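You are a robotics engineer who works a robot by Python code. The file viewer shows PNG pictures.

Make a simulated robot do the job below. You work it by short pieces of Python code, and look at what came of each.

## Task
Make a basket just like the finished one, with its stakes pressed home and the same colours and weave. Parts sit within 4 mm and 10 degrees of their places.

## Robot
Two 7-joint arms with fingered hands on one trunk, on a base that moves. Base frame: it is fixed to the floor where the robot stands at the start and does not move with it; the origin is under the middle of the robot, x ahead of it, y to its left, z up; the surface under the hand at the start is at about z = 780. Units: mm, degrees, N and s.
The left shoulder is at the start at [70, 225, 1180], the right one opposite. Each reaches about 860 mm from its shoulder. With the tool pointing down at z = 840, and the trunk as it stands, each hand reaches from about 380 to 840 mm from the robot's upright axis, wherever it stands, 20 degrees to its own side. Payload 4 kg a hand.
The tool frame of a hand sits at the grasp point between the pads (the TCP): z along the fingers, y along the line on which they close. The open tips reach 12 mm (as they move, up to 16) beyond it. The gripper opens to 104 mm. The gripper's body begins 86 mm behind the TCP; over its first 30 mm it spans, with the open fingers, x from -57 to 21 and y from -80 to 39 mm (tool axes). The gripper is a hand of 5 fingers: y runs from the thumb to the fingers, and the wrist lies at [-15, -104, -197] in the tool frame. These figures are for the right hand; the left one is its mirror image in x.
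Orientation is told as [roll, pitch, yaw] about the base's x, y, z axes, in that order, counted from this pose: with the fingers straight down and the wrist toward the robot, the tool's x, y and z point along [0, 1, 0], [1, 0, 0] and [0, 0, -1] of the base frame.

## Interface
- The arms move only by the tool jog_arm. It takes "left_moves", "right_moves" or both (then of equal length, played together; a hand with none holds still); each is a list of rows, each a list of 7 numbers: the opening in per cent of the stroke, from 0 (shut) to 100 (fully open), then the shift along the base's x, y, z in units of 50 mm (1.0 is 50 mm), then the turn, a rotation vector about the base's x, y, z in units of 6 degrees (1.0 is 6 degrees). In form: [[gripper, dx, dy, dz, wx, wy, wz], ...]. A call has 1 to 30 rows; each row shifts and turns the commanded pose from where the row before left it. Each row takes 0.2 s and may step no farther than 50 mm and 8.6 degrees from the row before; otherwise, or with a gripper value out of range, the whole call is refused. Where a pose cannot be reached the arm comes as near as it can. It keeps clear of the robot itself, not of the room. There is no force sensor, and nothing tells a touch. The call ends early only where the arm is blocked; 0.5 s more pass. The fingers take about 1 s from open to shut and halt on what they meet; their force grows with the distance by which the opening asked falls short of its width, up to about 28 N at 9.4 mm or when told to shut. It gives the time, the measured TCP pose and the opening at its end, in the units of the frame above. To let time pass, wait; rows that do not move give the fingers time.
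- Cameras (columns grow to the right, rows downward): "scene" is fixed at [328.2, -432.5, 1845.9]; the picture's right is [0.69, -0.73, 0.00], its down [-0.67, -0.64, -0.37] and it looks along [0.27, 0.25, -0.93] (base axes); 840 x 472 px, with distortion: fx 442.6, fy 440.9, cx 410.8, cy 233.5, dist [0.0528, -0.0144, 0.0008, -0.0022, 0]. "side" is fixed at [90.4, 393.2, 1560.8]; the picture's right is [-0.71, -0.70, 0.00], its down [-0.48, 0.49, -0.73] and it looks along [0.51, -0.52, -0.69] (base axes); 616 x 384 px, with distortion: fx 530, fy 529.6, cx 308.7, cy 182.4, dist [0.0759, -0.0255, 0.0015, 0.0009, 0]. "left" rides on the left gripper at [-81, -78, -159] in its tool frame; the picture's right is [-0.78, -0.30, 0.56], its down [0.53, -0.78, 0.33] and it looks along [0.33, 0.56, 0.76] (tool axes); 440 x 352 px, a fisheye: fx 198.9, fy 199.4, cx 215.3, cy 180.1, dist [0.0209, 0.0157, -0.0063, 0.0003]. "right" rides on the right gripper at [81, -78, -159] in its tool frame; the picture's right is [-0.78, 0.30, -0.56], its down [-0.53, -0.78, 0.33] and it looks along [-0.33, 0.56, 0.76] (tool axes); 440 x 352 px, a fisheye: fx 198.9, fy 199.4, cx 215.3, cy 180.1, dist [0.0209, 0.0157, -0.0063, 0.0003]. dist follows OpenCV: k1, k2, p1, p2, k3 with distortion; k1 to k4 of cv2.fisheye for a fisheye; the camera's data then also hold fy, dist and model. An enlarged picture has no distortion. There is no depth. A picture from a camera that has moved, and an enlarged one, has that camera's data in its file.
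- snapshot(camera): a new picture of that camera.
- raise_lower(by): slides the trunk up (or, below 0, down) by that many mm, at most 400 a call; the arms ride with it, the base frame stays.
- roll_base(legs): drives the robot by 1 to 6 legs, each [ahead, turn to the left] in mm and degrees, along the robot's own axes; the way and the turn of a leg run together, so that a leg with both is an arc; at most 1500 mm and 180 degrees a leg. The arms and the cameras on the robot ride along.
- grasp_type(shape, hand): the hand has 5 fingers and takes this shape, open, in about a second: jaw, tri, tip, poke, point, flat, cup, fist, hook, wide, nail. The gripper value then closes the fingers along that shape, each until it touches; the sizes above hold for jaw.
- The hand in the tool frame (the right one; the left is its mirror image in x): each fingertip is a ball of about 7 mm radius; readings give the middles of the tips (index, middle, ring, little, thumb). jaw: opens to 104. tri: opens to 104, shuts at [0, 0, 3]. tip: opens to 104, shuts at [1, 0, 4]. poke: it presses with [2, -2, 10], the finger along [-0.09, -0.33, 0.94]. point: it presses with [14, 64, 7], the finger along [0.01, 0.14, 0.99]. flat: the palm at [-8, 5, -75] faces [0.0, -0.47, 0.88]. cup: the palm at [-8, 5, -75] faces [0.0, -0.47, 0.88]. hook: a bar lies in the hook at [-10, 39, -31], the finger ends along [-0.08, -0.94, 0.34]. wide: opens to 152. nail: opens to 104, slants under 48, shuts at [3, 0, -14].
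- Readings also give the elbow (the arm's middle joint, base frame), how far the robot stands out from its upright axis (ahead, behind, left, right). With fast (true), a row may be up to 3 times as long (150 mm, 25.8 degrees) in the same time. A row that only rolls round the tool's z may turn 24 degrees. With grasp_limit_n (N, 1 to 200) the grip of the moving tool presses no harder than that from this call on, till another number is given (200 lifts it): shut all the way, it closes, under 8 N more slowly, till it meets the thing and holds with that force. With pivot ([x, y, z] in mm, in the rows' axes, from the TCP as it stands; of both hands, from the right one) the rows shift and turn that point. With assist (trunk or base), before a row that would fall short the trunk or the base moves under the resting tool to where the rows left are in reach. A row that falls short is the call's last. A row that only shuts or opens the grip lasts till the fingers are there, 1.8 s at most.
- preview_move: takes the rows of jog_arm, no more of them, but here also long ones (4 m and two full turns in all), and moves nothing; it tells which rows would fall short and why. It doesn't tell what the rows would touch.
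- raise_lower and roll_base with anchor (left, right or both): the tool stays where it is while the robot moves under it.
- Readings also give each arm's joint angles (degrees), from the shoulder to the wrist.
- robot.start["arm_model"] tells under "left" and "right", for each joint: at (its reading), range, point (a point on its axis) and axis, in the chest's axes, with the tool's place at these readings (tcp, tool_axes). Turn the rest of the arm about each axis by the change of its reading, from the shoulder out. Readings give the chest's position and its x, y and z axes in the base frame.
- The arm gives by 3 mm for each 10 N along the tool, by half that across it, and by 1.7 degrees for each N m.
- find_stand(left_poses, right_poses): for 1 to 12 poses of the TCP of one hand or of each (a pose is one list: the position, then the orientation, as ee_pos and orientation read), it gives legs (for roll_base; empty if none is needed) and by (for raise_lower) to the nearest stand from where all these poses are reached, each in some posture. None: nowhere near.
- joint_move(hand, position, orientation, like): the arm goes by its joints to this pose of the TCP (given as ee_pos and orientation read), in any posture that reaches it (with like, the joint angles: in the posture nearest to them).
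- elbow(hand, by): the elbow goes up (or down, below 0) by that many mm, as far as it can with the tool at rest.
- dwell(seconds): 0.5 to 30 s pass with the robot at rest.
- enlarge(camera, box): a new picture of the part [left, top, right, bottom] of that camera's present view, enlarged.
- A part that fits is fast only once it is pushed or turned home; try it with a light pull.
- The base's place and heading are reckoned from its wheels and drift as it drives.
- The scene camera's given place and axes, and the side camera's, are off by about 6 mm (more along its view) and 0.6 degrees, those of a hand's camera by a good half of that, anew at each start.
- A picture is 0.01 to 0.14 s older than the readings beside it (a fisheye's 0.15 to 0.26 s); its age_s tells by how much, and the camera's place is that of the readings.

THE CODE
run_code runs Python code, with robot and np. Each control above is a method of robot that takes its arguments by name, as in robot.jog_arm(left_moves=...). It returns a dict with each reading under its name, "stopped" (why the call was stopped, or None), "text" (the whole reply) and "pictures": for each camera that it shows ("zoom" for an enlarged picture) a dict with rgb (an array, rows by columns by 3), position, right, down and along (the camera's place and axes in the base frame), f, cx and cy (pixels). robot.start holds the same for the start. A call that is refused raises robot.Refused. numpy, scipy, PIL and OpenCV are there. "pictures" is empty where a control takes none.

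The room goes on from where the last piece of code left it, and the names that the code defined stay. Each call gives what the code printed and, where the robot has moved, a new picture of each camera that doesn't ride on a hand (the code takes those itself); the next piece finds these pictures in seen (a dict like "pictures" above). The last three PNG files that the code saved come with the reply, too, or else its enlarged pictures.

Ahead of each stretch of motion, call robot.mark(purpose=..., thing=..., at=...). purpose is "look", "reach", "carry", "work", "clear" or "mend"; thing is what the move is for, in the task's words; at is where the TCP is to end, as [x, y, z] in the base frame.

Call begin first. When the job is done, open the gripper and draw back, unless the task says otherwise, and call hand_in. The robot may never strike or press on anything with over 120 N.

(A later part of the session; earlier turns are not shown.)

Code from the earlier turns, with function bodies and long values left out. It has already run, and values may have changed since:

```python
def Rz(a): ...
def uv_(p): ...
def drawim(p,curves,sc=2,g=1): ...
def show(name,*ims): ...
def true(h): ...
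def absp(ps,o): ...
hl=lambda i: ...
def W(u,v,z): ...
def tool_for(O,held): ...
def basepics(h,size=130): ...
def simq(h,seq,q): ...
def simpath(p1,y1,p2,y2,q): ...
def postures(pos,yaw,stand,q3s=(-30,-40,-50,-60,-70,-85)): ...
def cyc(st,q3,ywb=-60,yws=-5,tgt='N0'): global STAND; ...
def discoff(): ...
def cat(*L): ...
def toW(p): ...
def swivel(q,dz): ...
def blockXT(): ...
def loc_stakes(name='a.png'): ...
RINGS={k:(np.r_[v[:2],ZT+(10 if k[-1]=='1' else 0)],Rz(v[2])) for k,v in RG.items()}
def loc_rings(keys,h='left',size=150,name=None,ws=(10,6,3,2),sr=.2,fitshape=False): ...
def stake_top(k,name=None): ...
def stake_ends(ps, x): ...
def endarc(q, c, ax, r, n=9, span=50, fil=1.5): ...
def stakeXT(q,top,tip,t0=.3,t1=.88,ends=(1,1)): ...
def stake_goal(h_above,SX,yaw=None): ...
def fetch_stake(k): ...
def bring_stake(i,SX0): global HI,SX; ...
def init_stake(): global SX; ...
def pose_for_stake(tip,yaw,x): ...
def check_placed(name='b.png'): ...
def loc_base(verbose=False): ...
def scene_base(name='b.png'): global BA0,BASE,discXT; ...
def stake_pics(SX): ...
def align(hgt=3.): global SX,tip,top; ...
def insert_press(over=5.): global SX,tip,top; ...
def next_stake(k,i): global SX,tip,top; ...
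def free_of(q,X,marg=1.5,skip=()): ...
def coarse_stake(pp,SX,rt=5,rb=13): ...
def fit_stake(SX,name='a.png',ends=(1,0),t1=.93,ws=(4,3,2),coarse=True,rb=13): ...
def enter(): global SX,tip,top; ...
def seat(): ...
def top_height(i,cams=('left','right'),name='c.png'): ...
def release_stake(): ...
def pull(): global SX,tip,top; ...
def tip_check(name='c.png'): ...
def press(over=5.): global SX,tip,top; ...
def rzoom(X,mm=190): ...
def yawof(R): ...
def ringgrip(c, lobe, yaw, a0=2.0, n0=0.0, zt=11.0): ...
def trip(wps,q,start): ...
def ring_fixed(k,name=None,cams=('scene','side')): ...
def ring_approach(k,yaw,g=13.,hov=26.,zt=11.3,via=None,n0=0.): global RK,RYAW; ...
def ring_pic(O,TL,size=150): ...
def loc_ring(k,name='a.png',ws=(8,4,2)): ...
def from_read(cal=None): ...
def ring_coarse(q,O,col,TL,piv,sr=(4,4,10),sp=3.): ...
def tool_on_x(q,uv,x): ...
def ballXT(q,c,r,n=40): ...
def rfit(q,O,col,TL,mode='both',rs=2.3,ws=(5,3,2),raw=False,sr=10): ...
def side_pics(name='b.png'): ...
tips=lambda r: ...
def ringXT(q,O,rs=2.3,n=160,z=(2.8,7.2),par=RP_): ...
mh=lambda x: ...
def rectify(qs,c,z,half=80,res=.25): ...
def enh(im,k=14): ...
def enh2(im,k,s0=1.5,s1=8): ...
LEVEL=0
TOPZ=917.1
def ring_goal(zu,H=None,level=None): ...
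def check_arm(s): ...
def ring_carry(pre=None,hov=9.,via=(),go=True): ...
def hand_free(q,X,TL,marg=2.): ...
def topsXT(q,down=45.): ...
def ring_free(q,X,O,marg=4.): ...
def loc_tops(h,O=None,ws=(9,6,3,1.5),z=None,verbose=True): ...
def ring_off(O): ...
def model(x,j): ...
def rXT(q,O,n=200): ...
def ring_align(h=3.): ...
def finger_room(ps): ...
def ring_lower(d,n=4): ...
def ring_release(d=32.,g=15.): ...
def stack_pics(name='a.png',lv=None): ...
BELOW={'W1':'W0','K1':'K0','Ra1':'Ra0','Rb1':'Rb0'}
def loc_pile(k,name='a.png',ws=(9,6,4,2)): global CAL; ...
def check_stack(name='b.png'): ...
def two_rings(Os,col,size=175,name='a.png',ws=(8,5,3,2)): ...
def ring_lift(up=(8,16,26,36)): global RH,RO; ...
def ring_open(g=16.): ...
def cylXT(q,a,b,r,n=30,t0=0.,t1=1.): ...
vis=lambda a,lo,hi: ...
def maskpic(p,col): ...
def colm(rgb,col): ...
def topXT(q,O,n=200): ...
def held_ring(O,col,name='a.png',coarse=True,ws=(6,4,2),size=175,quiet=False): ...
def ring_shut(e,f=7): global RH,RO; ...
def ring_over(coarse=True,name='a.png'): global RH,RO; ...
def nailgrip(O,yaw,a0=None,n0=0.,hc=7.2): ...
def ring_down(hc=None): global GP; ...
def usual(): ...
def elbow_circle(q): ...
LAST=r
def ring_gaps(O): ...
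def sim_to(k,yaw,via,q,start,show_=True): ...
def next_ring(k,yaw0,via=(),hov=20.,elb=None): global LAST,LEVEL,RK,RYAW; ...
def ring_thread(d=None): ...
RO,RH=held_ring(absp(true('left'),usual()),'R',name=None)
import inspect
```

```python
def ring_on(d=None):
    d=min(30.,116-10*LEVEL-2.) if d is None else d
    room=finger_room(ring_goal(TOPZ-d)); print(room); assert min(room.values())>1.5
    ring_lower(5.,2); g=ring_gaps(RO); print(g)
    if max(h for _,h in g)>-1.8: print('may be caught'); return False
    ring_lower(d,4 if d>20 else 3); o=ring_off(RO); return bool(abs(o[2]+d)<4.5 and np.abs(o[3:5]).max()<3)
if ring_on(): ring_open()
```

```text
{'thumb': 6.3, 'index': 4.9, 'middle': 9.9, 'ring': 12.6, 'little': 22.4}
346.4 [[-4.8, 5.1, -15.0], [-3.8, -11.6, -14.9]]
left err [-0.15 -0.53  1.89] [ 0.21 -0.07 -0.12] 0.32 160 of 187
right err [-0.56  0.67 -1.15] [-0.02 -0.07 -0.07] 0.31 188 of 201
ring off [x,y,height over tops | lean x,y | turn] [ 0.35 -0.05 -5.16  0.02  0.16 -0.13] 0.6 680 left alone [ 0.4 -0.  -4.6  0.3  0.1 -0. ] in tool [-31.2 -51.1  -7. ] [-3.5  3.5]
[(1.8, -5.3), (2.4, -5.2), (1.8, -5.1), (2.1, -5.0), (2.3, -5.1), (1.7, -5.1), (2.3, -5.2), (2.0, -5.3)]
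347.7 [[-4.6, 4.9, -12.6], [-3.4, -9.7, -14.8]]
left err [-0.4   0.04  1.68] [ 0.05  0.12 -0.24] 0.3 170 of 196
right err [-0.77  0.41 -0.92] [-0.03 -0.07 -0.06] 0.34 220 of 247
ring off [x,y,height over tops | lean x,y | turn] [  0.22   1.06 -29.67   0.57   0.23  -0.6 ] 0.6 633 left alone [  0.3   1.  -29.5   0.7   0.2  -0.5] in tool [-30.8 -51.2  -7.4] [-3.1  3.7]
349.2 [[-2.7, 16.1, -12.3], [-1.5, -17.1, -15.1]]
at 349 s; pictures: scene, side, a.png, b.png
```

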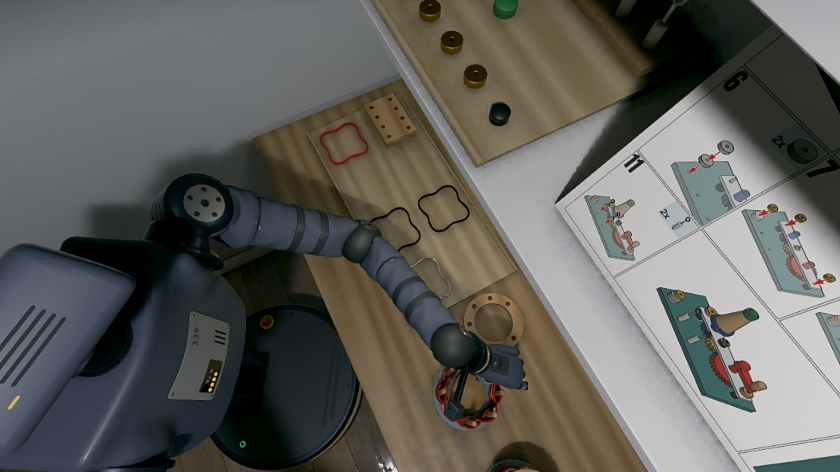

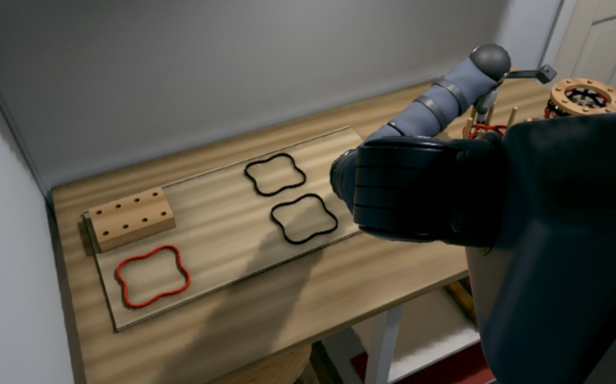

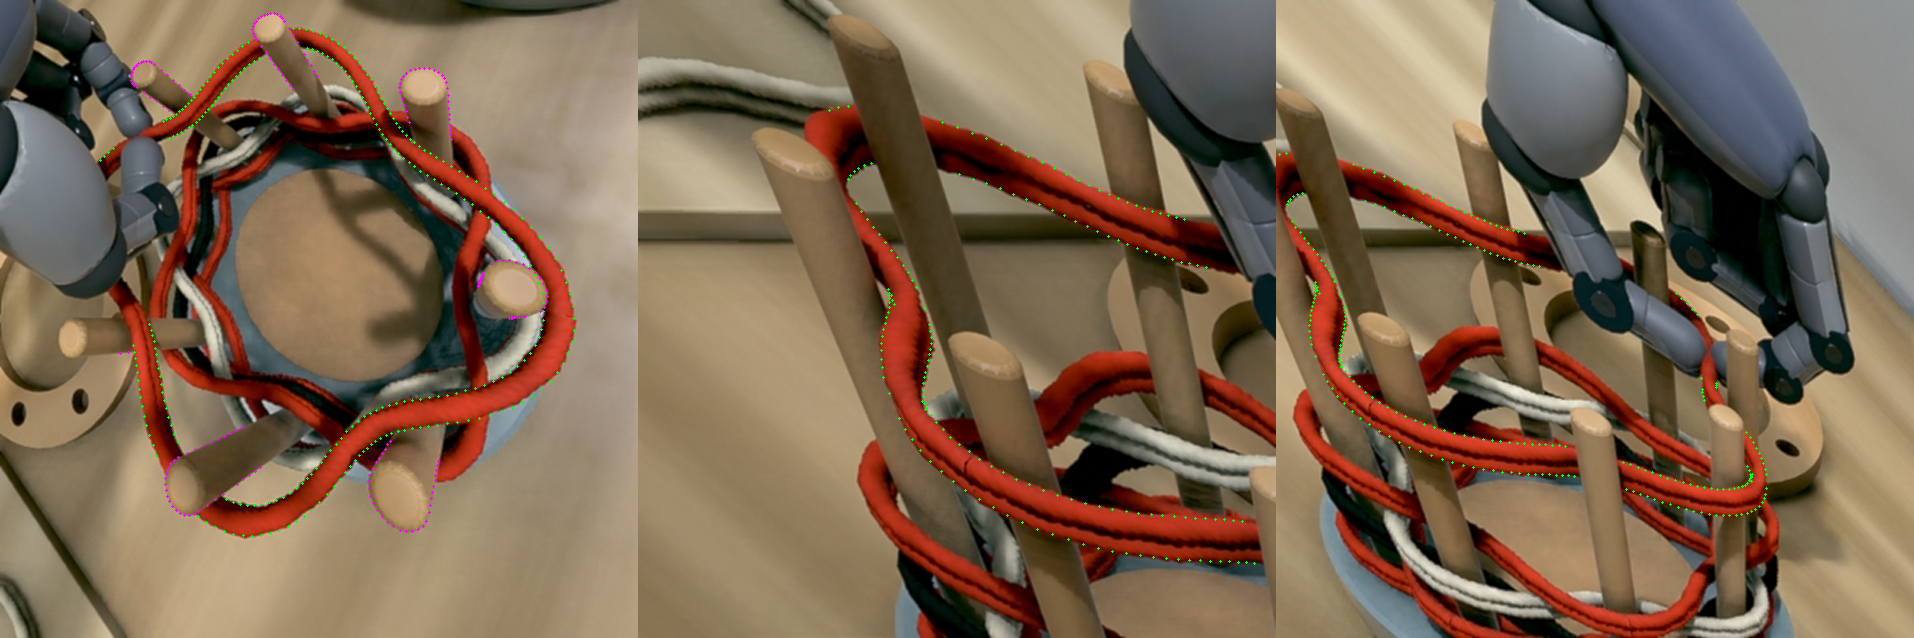

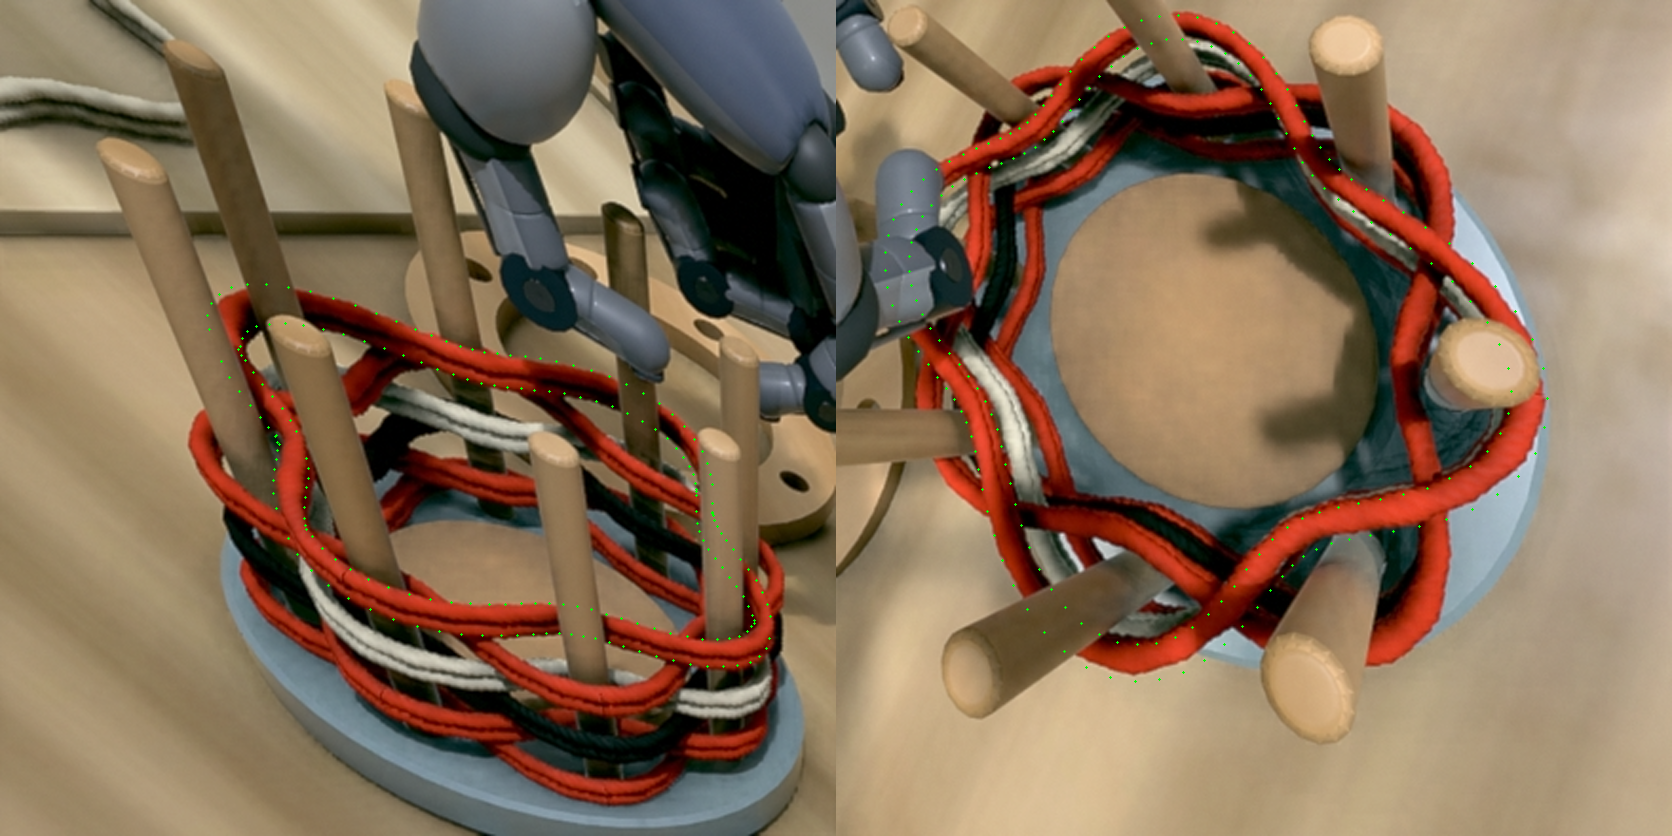

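```python
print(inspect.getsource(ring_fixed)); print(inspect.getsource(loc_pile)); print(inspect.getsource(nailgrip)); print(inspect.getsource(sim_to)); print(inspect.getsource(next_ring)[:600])
for k in ['W0','K0','Ks','Rb0']:
    print(k,RINGS[k][0],yawof(RINGS[k][1]),uv_(RINGS[k][0]))
print(BELOW)
```

```text
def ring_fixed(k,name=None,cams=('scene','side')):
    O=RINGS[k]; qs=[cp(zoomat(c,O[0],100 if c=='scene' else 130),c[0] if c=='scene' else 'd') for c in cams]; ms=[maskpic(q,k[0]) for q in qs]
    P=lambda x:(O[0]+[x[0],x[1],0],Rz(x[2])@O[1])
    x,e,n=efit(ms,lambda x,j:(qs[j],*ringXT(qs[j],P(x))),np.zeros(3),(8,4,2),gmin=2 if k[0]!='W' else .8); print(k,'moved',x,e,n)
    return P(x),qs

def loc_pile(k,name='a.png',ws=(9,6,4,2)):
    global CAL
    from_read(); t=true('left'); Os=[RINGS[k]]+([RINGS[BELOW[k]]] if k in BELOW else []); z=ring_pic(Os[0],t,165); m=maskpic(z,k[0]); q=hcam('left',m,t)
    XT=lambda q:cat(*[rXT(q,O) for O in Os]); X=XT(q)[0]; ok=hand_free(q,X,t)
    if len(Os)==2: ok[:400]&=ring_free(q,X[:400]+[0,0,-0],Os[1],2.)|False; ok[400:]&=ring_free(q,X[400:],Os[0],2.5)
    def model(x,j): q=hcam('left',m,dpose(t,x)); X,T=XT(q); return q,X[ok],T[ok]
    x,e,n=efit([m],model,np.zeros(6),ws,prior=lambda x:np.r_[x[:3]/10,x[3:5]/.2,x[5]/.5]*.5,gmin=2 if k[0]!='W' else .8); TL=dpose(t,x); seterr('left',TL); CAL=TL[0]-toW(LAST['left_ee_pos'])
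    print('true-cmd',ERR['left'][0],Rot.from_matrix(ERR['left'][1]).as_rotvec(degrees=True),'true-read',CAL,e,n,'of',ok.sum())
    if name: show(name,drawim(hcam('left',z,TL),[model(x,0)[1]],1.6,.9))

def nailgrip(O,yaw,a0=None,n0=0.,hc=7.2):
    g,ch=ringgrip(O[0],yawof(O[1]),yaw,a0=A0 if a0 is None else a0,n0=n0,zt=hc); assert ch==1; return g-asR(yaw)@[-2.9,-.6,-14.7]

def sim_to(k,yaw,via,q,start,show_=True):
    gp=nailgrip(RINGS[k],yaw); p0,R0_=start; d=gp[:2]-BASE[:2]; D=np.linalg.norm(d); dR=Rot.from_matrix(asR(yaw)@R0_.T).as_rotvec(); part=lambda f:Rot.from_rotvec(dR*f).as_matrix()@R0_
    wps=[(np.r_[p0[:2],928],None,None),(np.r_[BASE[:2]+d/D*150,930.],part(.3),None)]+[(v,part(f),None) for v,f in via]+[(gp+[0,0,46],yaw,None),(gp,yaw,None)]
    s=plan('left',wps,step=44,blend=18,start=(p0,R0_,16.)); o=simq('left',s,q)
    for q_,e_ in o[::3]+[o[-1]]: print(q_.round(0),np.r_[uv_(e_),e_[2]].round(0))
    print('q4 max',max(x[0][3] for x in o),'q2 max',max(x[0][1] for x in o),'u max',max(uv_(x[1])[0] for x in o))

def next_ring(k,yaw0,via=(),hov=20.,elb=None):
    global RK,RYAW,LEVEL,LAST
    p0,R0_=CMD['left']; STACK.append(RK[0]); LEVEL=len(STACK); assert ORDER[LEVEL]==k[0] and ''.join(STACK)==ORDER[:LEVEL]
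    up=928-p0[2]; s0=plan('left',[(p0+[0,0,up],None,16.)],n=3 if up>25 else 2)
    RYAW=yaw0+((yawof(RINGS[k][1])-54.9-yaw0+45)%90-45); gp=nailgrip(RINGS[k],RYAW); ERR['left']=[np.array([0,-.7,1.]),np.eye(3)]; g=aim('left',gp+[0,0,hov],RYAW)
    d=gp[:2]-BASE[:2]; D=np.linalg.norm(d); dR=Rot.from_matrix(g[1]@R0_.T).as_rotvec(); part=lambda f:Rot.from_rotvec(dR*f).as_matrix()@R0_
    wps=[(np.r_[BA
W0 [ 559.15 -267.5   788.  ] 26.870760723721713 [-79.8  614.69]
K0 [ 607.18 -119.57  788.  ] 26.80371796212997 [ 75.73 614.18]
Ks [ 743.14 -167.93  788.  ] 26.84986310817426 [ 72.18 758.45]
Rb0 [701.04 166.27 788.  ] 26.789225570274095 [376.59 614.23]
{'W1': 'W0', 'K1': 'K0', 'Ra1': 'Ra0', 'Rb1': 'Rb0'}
at 349 s; pictures: none, as the robot has not moved
```

```python
O,qs=ring_fixed('W0',cams=('scene',)); print(O[0],yawof(O[1]))
show('b.png',drawim(qs[0],[ringXT(qs[0],O)[0]],1.6,.9))
```

```text
W0 moved [ 0.6   2.06 -0.77] 0.71 95
[ 559.76 -265.44  788.  ] 26.102656817834955
at 349 s; pictures: b.png
```

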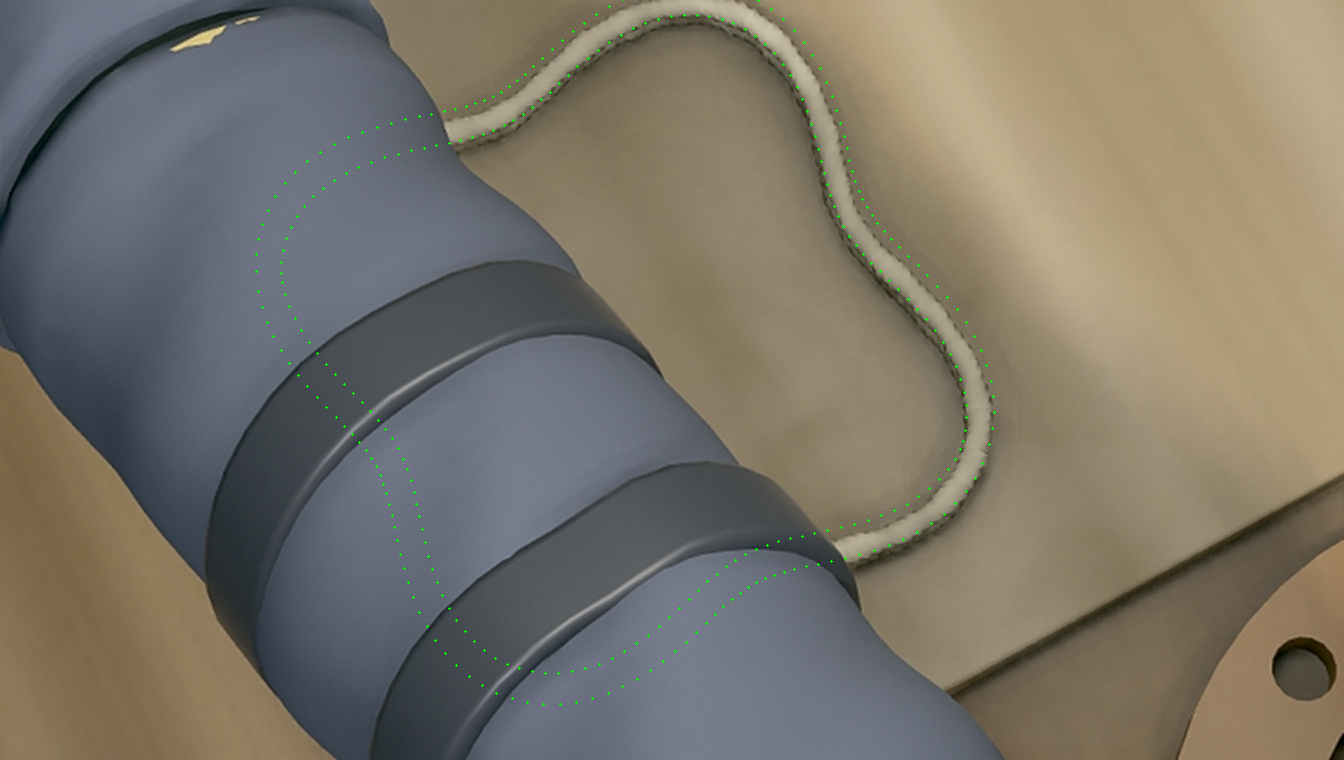

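```python
next_ring('W0',-28)
```

```text
rows 14 elbow u max 263 z min 942 q4 max 121 q6 min -98 end [ 15.  42. -30. 116.  13. -85.  61.]
353.3 yaw -28.02923927627829 [[-2.7, 16.1, -12.3], [-1.5, -17.1, -15.1]] elbow [264.7  462.37] 941.4 [14.9, 42.6, -30.1, 116.3, 13.2, -84.9, 60.4]
base moved [-0.04  0.02 -0.  ] 0.39 149
disc off [-1.47  1.04] 0.28 104
tops off [[-0.1, -0.1], [-0.0, 0.0], [-0.5, 0.3], [-0.7, 0.1], [-0.1, 0.0], [-0.1, -0.0], [-0.1, -0.0], [-0.0, 0.0]]
ring 6 off its place [ 0.7 -1.1 -0.1 -0.   0.1 -0.5] 0.52 555
true-cmd [ 0.3   0.33 -1.04] [-0.13  0.81  0.82] true-read [ 1.27  0.36 -0.12] 0.62 272 of 330
at 353 s; pictures: scene, side, b.png, a.png
```

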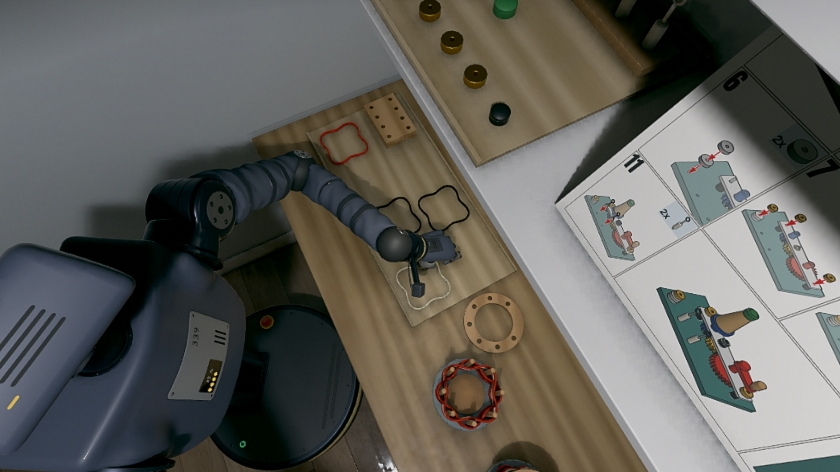

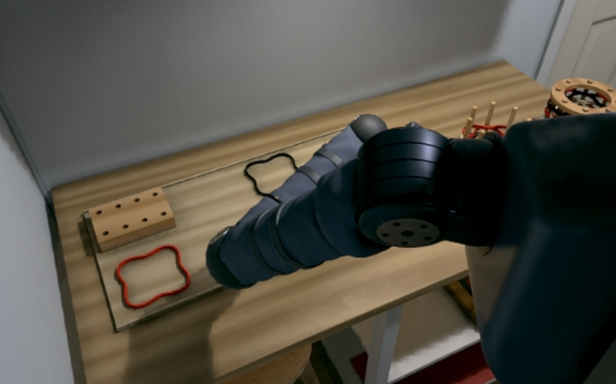

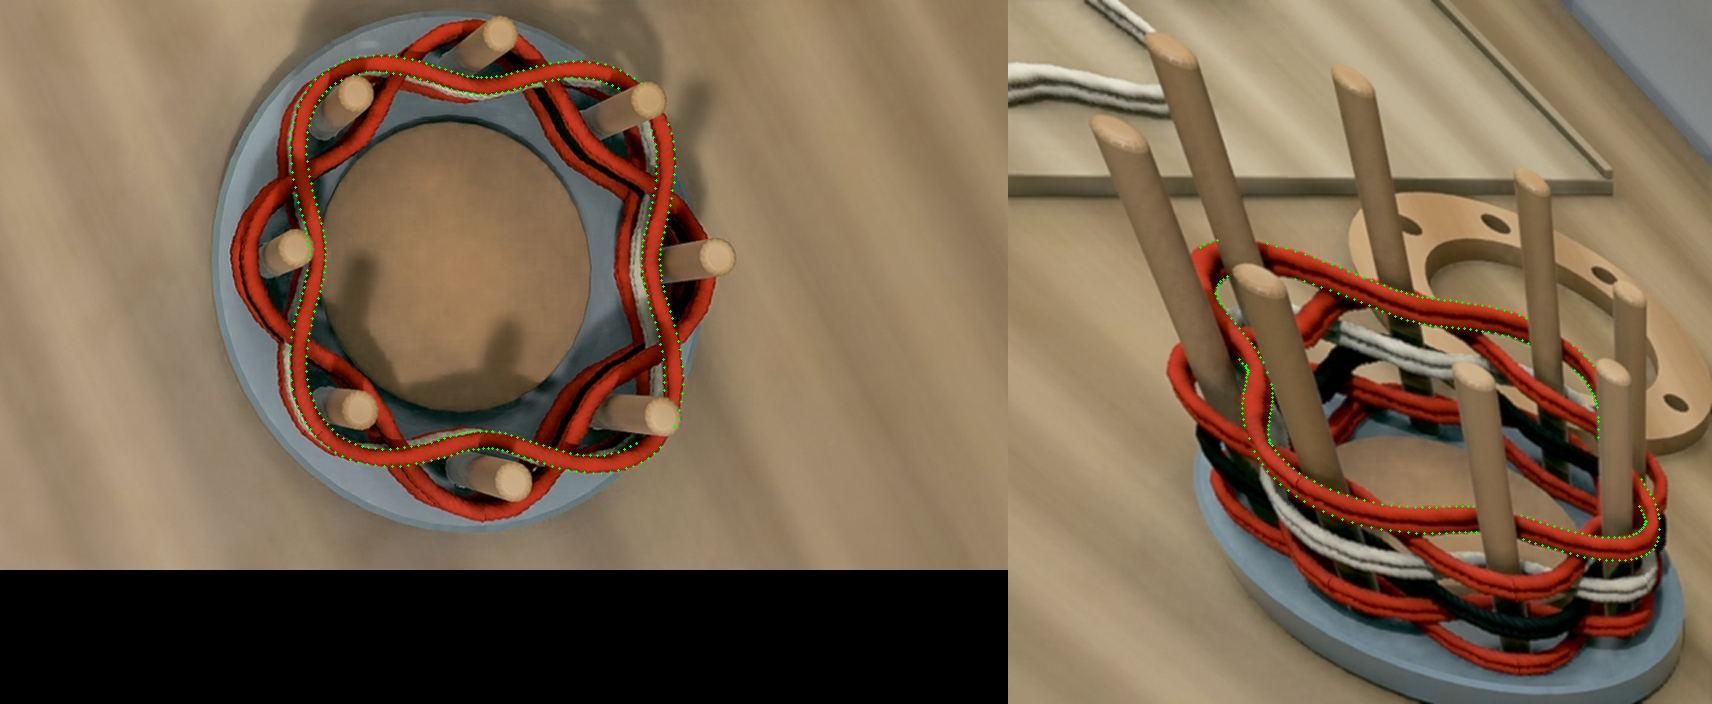

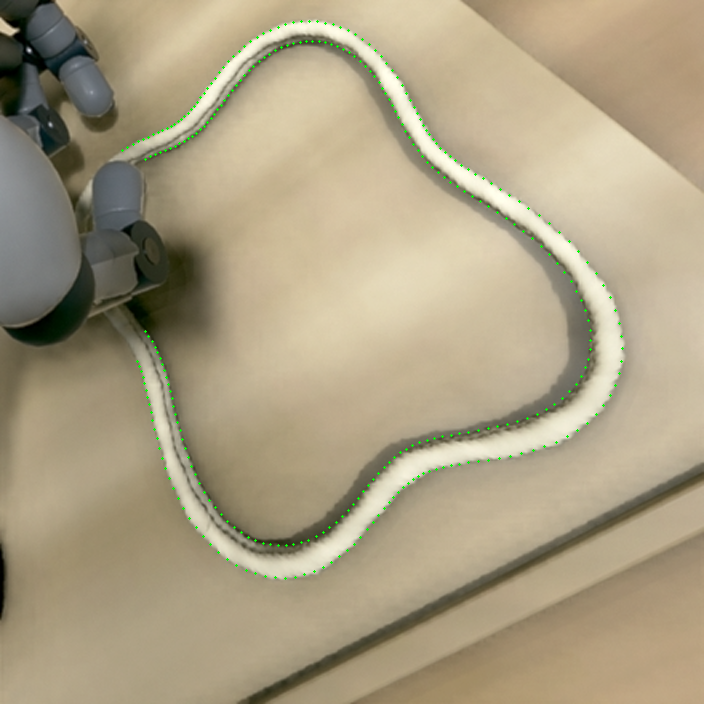

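```python
e=ring_down()
if np.abs(e).max()<3.2:
    if ring_shut(e): ring_lift()
```

```text
true-cmd [ 1.91 -1.27  0.04] [-0.1   0.55  1.09] true-read [ 0.46 -0.01 -0.56] 0.6 261 of 328
354.6 [[-2.7, 16.5, -14.4], [-1.5, -17.1, -15.1]] off (tool axes) [-0.9   1.75 -0.92]
355.9 [[-4.1, 7.5, -12.8], [-1.2, -12.3, -14.6]] 3.6
ring in tool [-29.42 -49.64  -7.46] underside at pinch -8.3 up [-0.7 -0.5] | world [ 559.78 -267.63  787.12] [-0.1  -1.15 26.65] 0.79 296 of 316
357.1 [[-4.5, 5.5, -14.0], [-1.4, -10.1, -15.4]] 0.6
ring in tool [-26.43 -52.04 -11.23] underside at pinch -8.5 up [-2.9  4.3] | world [ 557.22 -260.21  826.13] [ 5.01 -0.31 21.97] 0.77 267 of 307
at 357 s; pictures: scene, side, a.png
```

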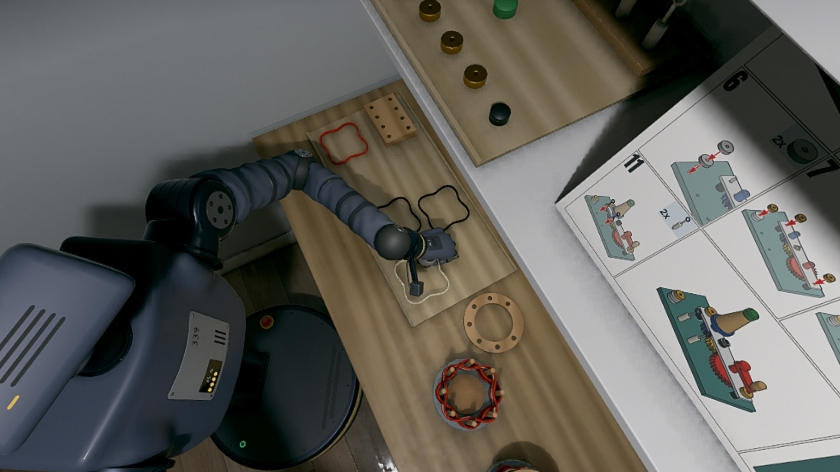

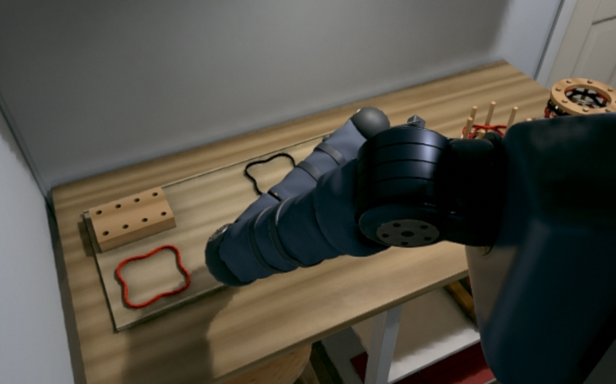

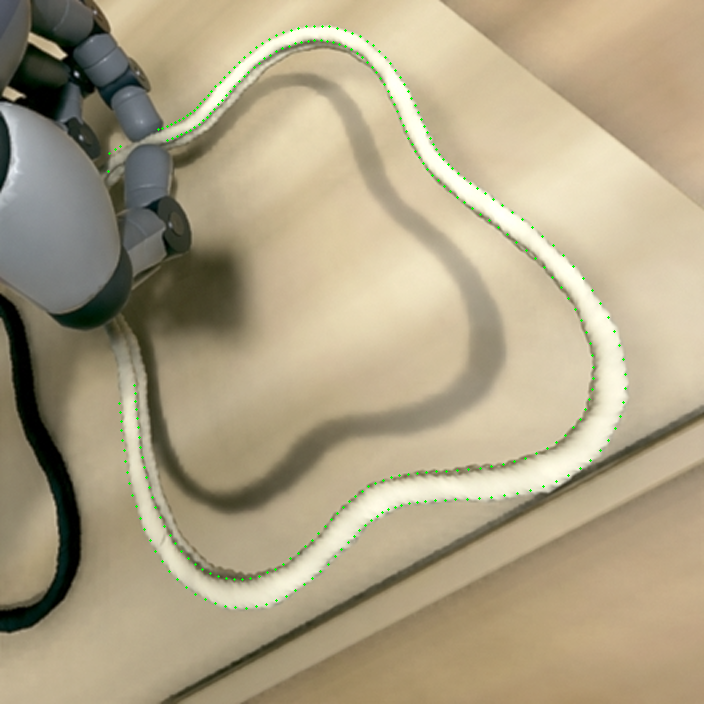

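```python
ring_carry(hov=11.); ring_over()
```

```text
rows 13 elbow u max 259 z min 946 q4 max 119 q6 min -87 end [ 55.   9. -46.  78.  49. -71.  -1.]
lowest near the stakes 10.100292865722622
360.4 [[-4.5, 5.5, -14.0], [-1.4, -10.1, -15.4]] 0.5
left err [0.25 0.99 1.23] [ 0.46 -0.25  0.02] 0.36 143 of 170
right err [-0.32  0.6  -1.16] [ 0.01 -0.05 -0.03] 0.32 227 of 246
ring off [x,y,height over tops | lean x,y | turn] [-0.56  1.91 11.23  0.29 -1.32 -0.29] 0.59 719 left alone [-0.5  1.9 11.8  0.5 -1.6 -0.1] in tool [-26.4 -52.2 -10.8] [-2.2  5.1]
at 360 s; pictures: scene, side, a.png
```

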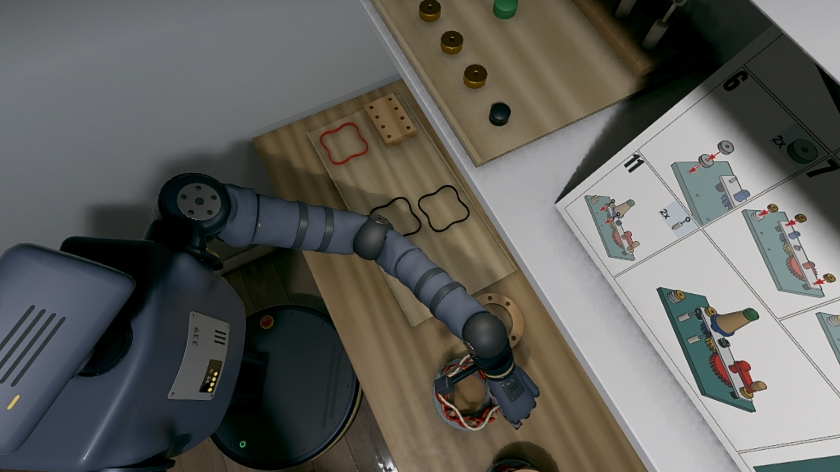

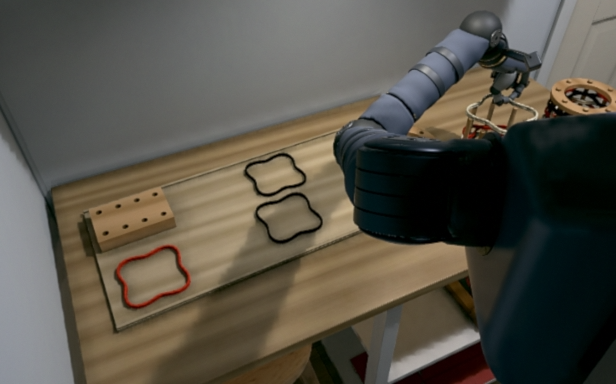

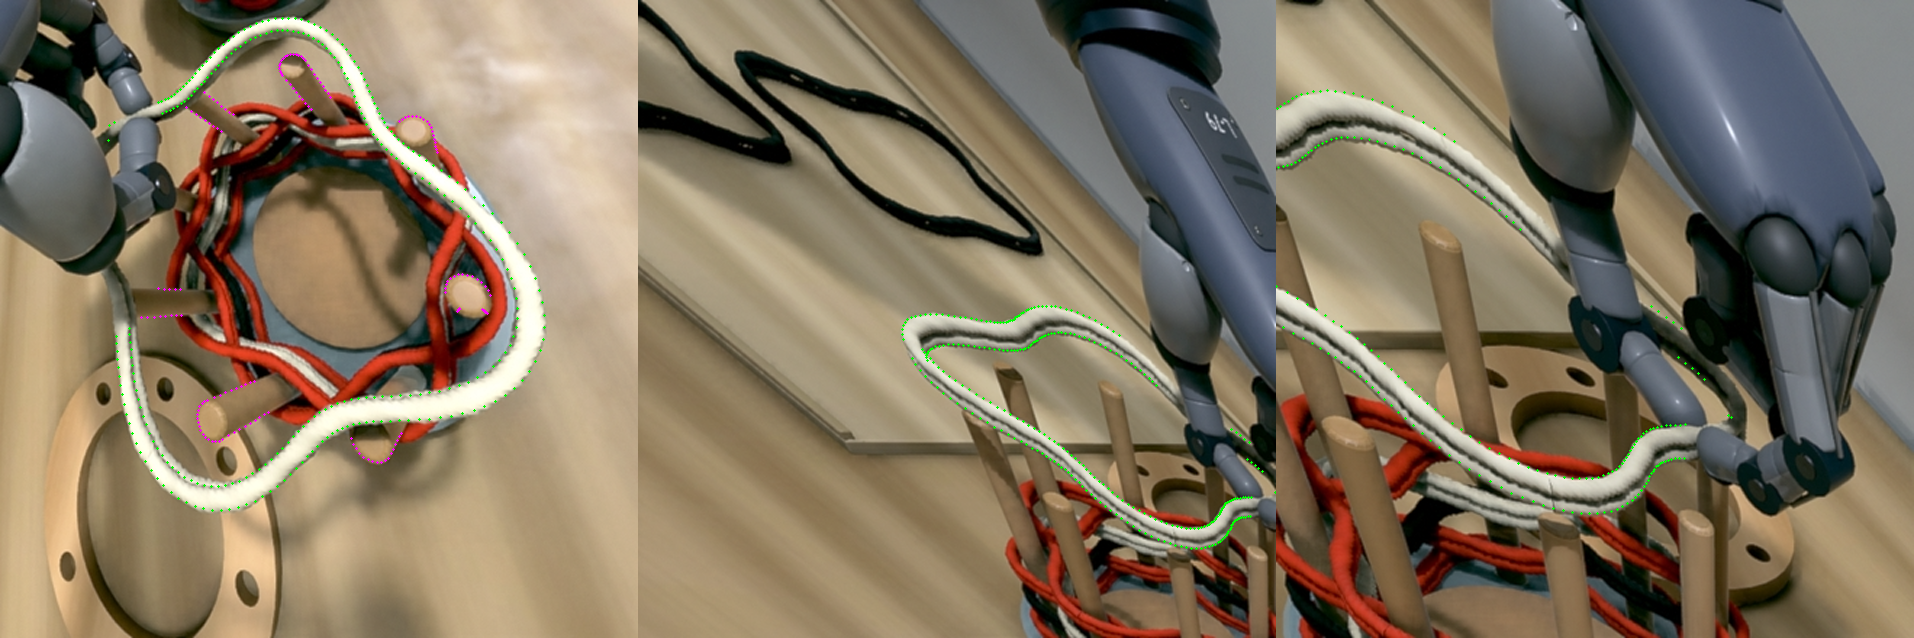

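```python
if ring_thread(): ring_open()
```

```text
left err [-0.24  0.15  2.8 ] [0.42 0.17 0.15] 0.35 137 of 182
right err [-0.64  0.4  -1.33] [ 0.   -0.1  -0.03] 0.34 189 of 198
ring off [x,y,height over tops | lean x,y | turn] [-2.86 -1.69  3.18 -1.14  0.65  2.43] 0.56 733 left alone [-2.6 -1.5  4.1 -0.5  1.4  2.1] in tool [-28.5 -51.2  -9.1] [-3.9  4.7]
not true yet
at 362 s; pictures: scene, side, a.png
```

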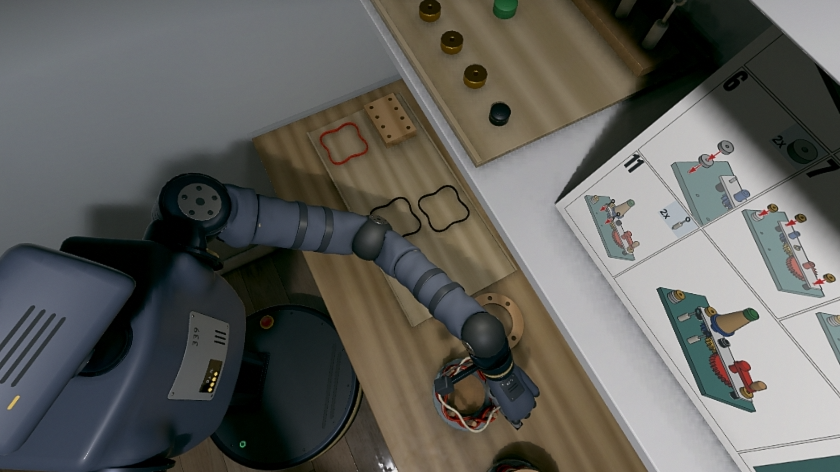

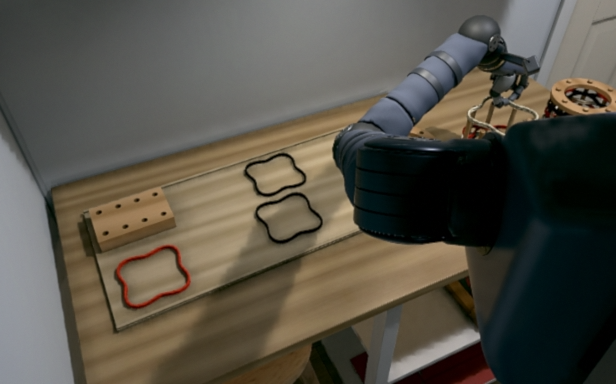

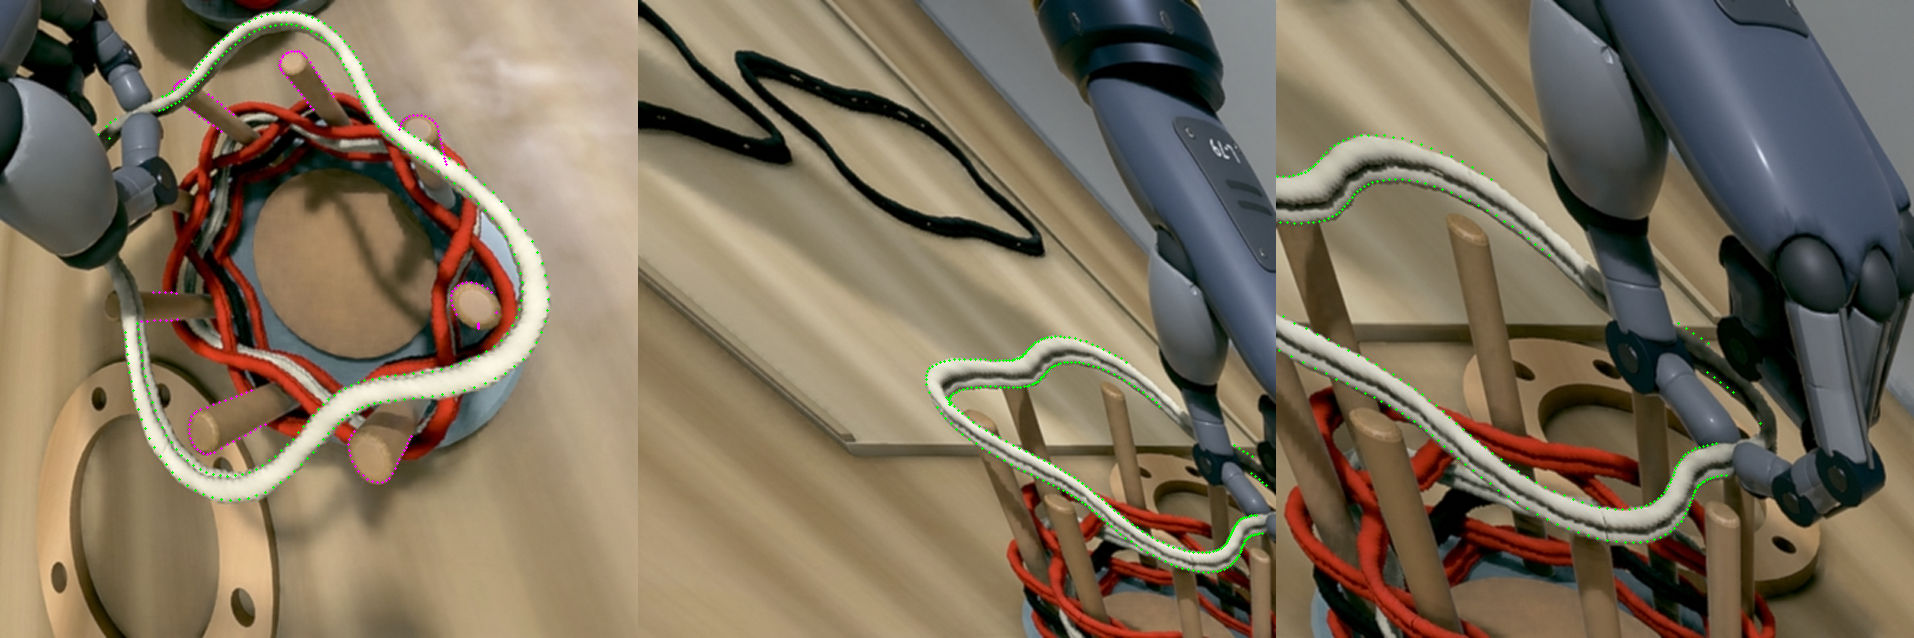

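```python
print(tips(LAST),LAST['left_width'])
if ring_thread(): ring_open()
```

```text
[[-4.5, 5.5, -14.0], [-2.4, -9.9, -14.9]] 0.5
left err [ 0.4  -0.2   1.78] [ 0.09 -0.06 -0.15] 0.29 164 of 182
right err [-0.39  0.38 -1.19] [ 0.02 -0.05 -0.02] 0.33 187 of 204
ring off [x,y,height over tops | lean x,y | turn] [ 0.9  -0.17  2.52  0.04  0.14 -0.14] 0.53 767 left alone [ 1.  -0.2  2.4 -0.1  0.6  0. ] in tool [-28.6 -51.1 -10. ] [-3.6  4.9]
{'thumb': 6.7, 'index': 4.1, 'middle': 7.8, 'ring': 9.9, 'little': 18.9}
364.0 [[-4.5, 5.5, -14.0], [-2.4, -9.9, -14.9]]
left err [0.42 0.16 0.6 ] [ 0.21 -0.14 -0.32] 0.28 159 of 181
right err [-0.46  0.04 -0.64] [-0.04 -0.06  0.03] 0.3 174 of 208
ring off [x,y,height over tops | lean x,y | turn] [ 0.35  0.42 -6.44  0.16  0.01  0.22] 0.65 575 left alone [ 0.5  0.6 -6.   0.8  0.3  0.2] in tool [-28.5 -51.1  -9.7] [-3.3  4.7]
[(2.5, -6.6), (1.5, -6.6), (2.1, -6.5), (2.7, -6.4), (1.4, -6.3), (2.2, -6.3), (2.2, -6.3), (1.8, -6.5)]
365.3 [[-4.5, 5.5, -14.0], [-4.0, -10.4, -14.9]]
left err [1.4  0.16 0.86] [ 0.48 -0.36 -0.34] 0.26 171 of 193
right err [-0.33  0.51 -1.4 ] [ 0.02 -0.07 -0.03] 0.31 202 of 247
ring off [x,y,height over tops | lean x,y | turn] [  1.4    1.19 -29.59   2.31  -0.8    1.25] 0.62 492 left alone [  1.3   1.1 -28.6   2.4   2.1   1.5] in tool [-28.6 -51.8  -9.7] [-0.8  4.8]
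366.8 [[-2.6, 15.3, -14.2], [-3.4, -16.0, -14.9]]
at 367 s; pictures: scene, side, a.png, b.png
```

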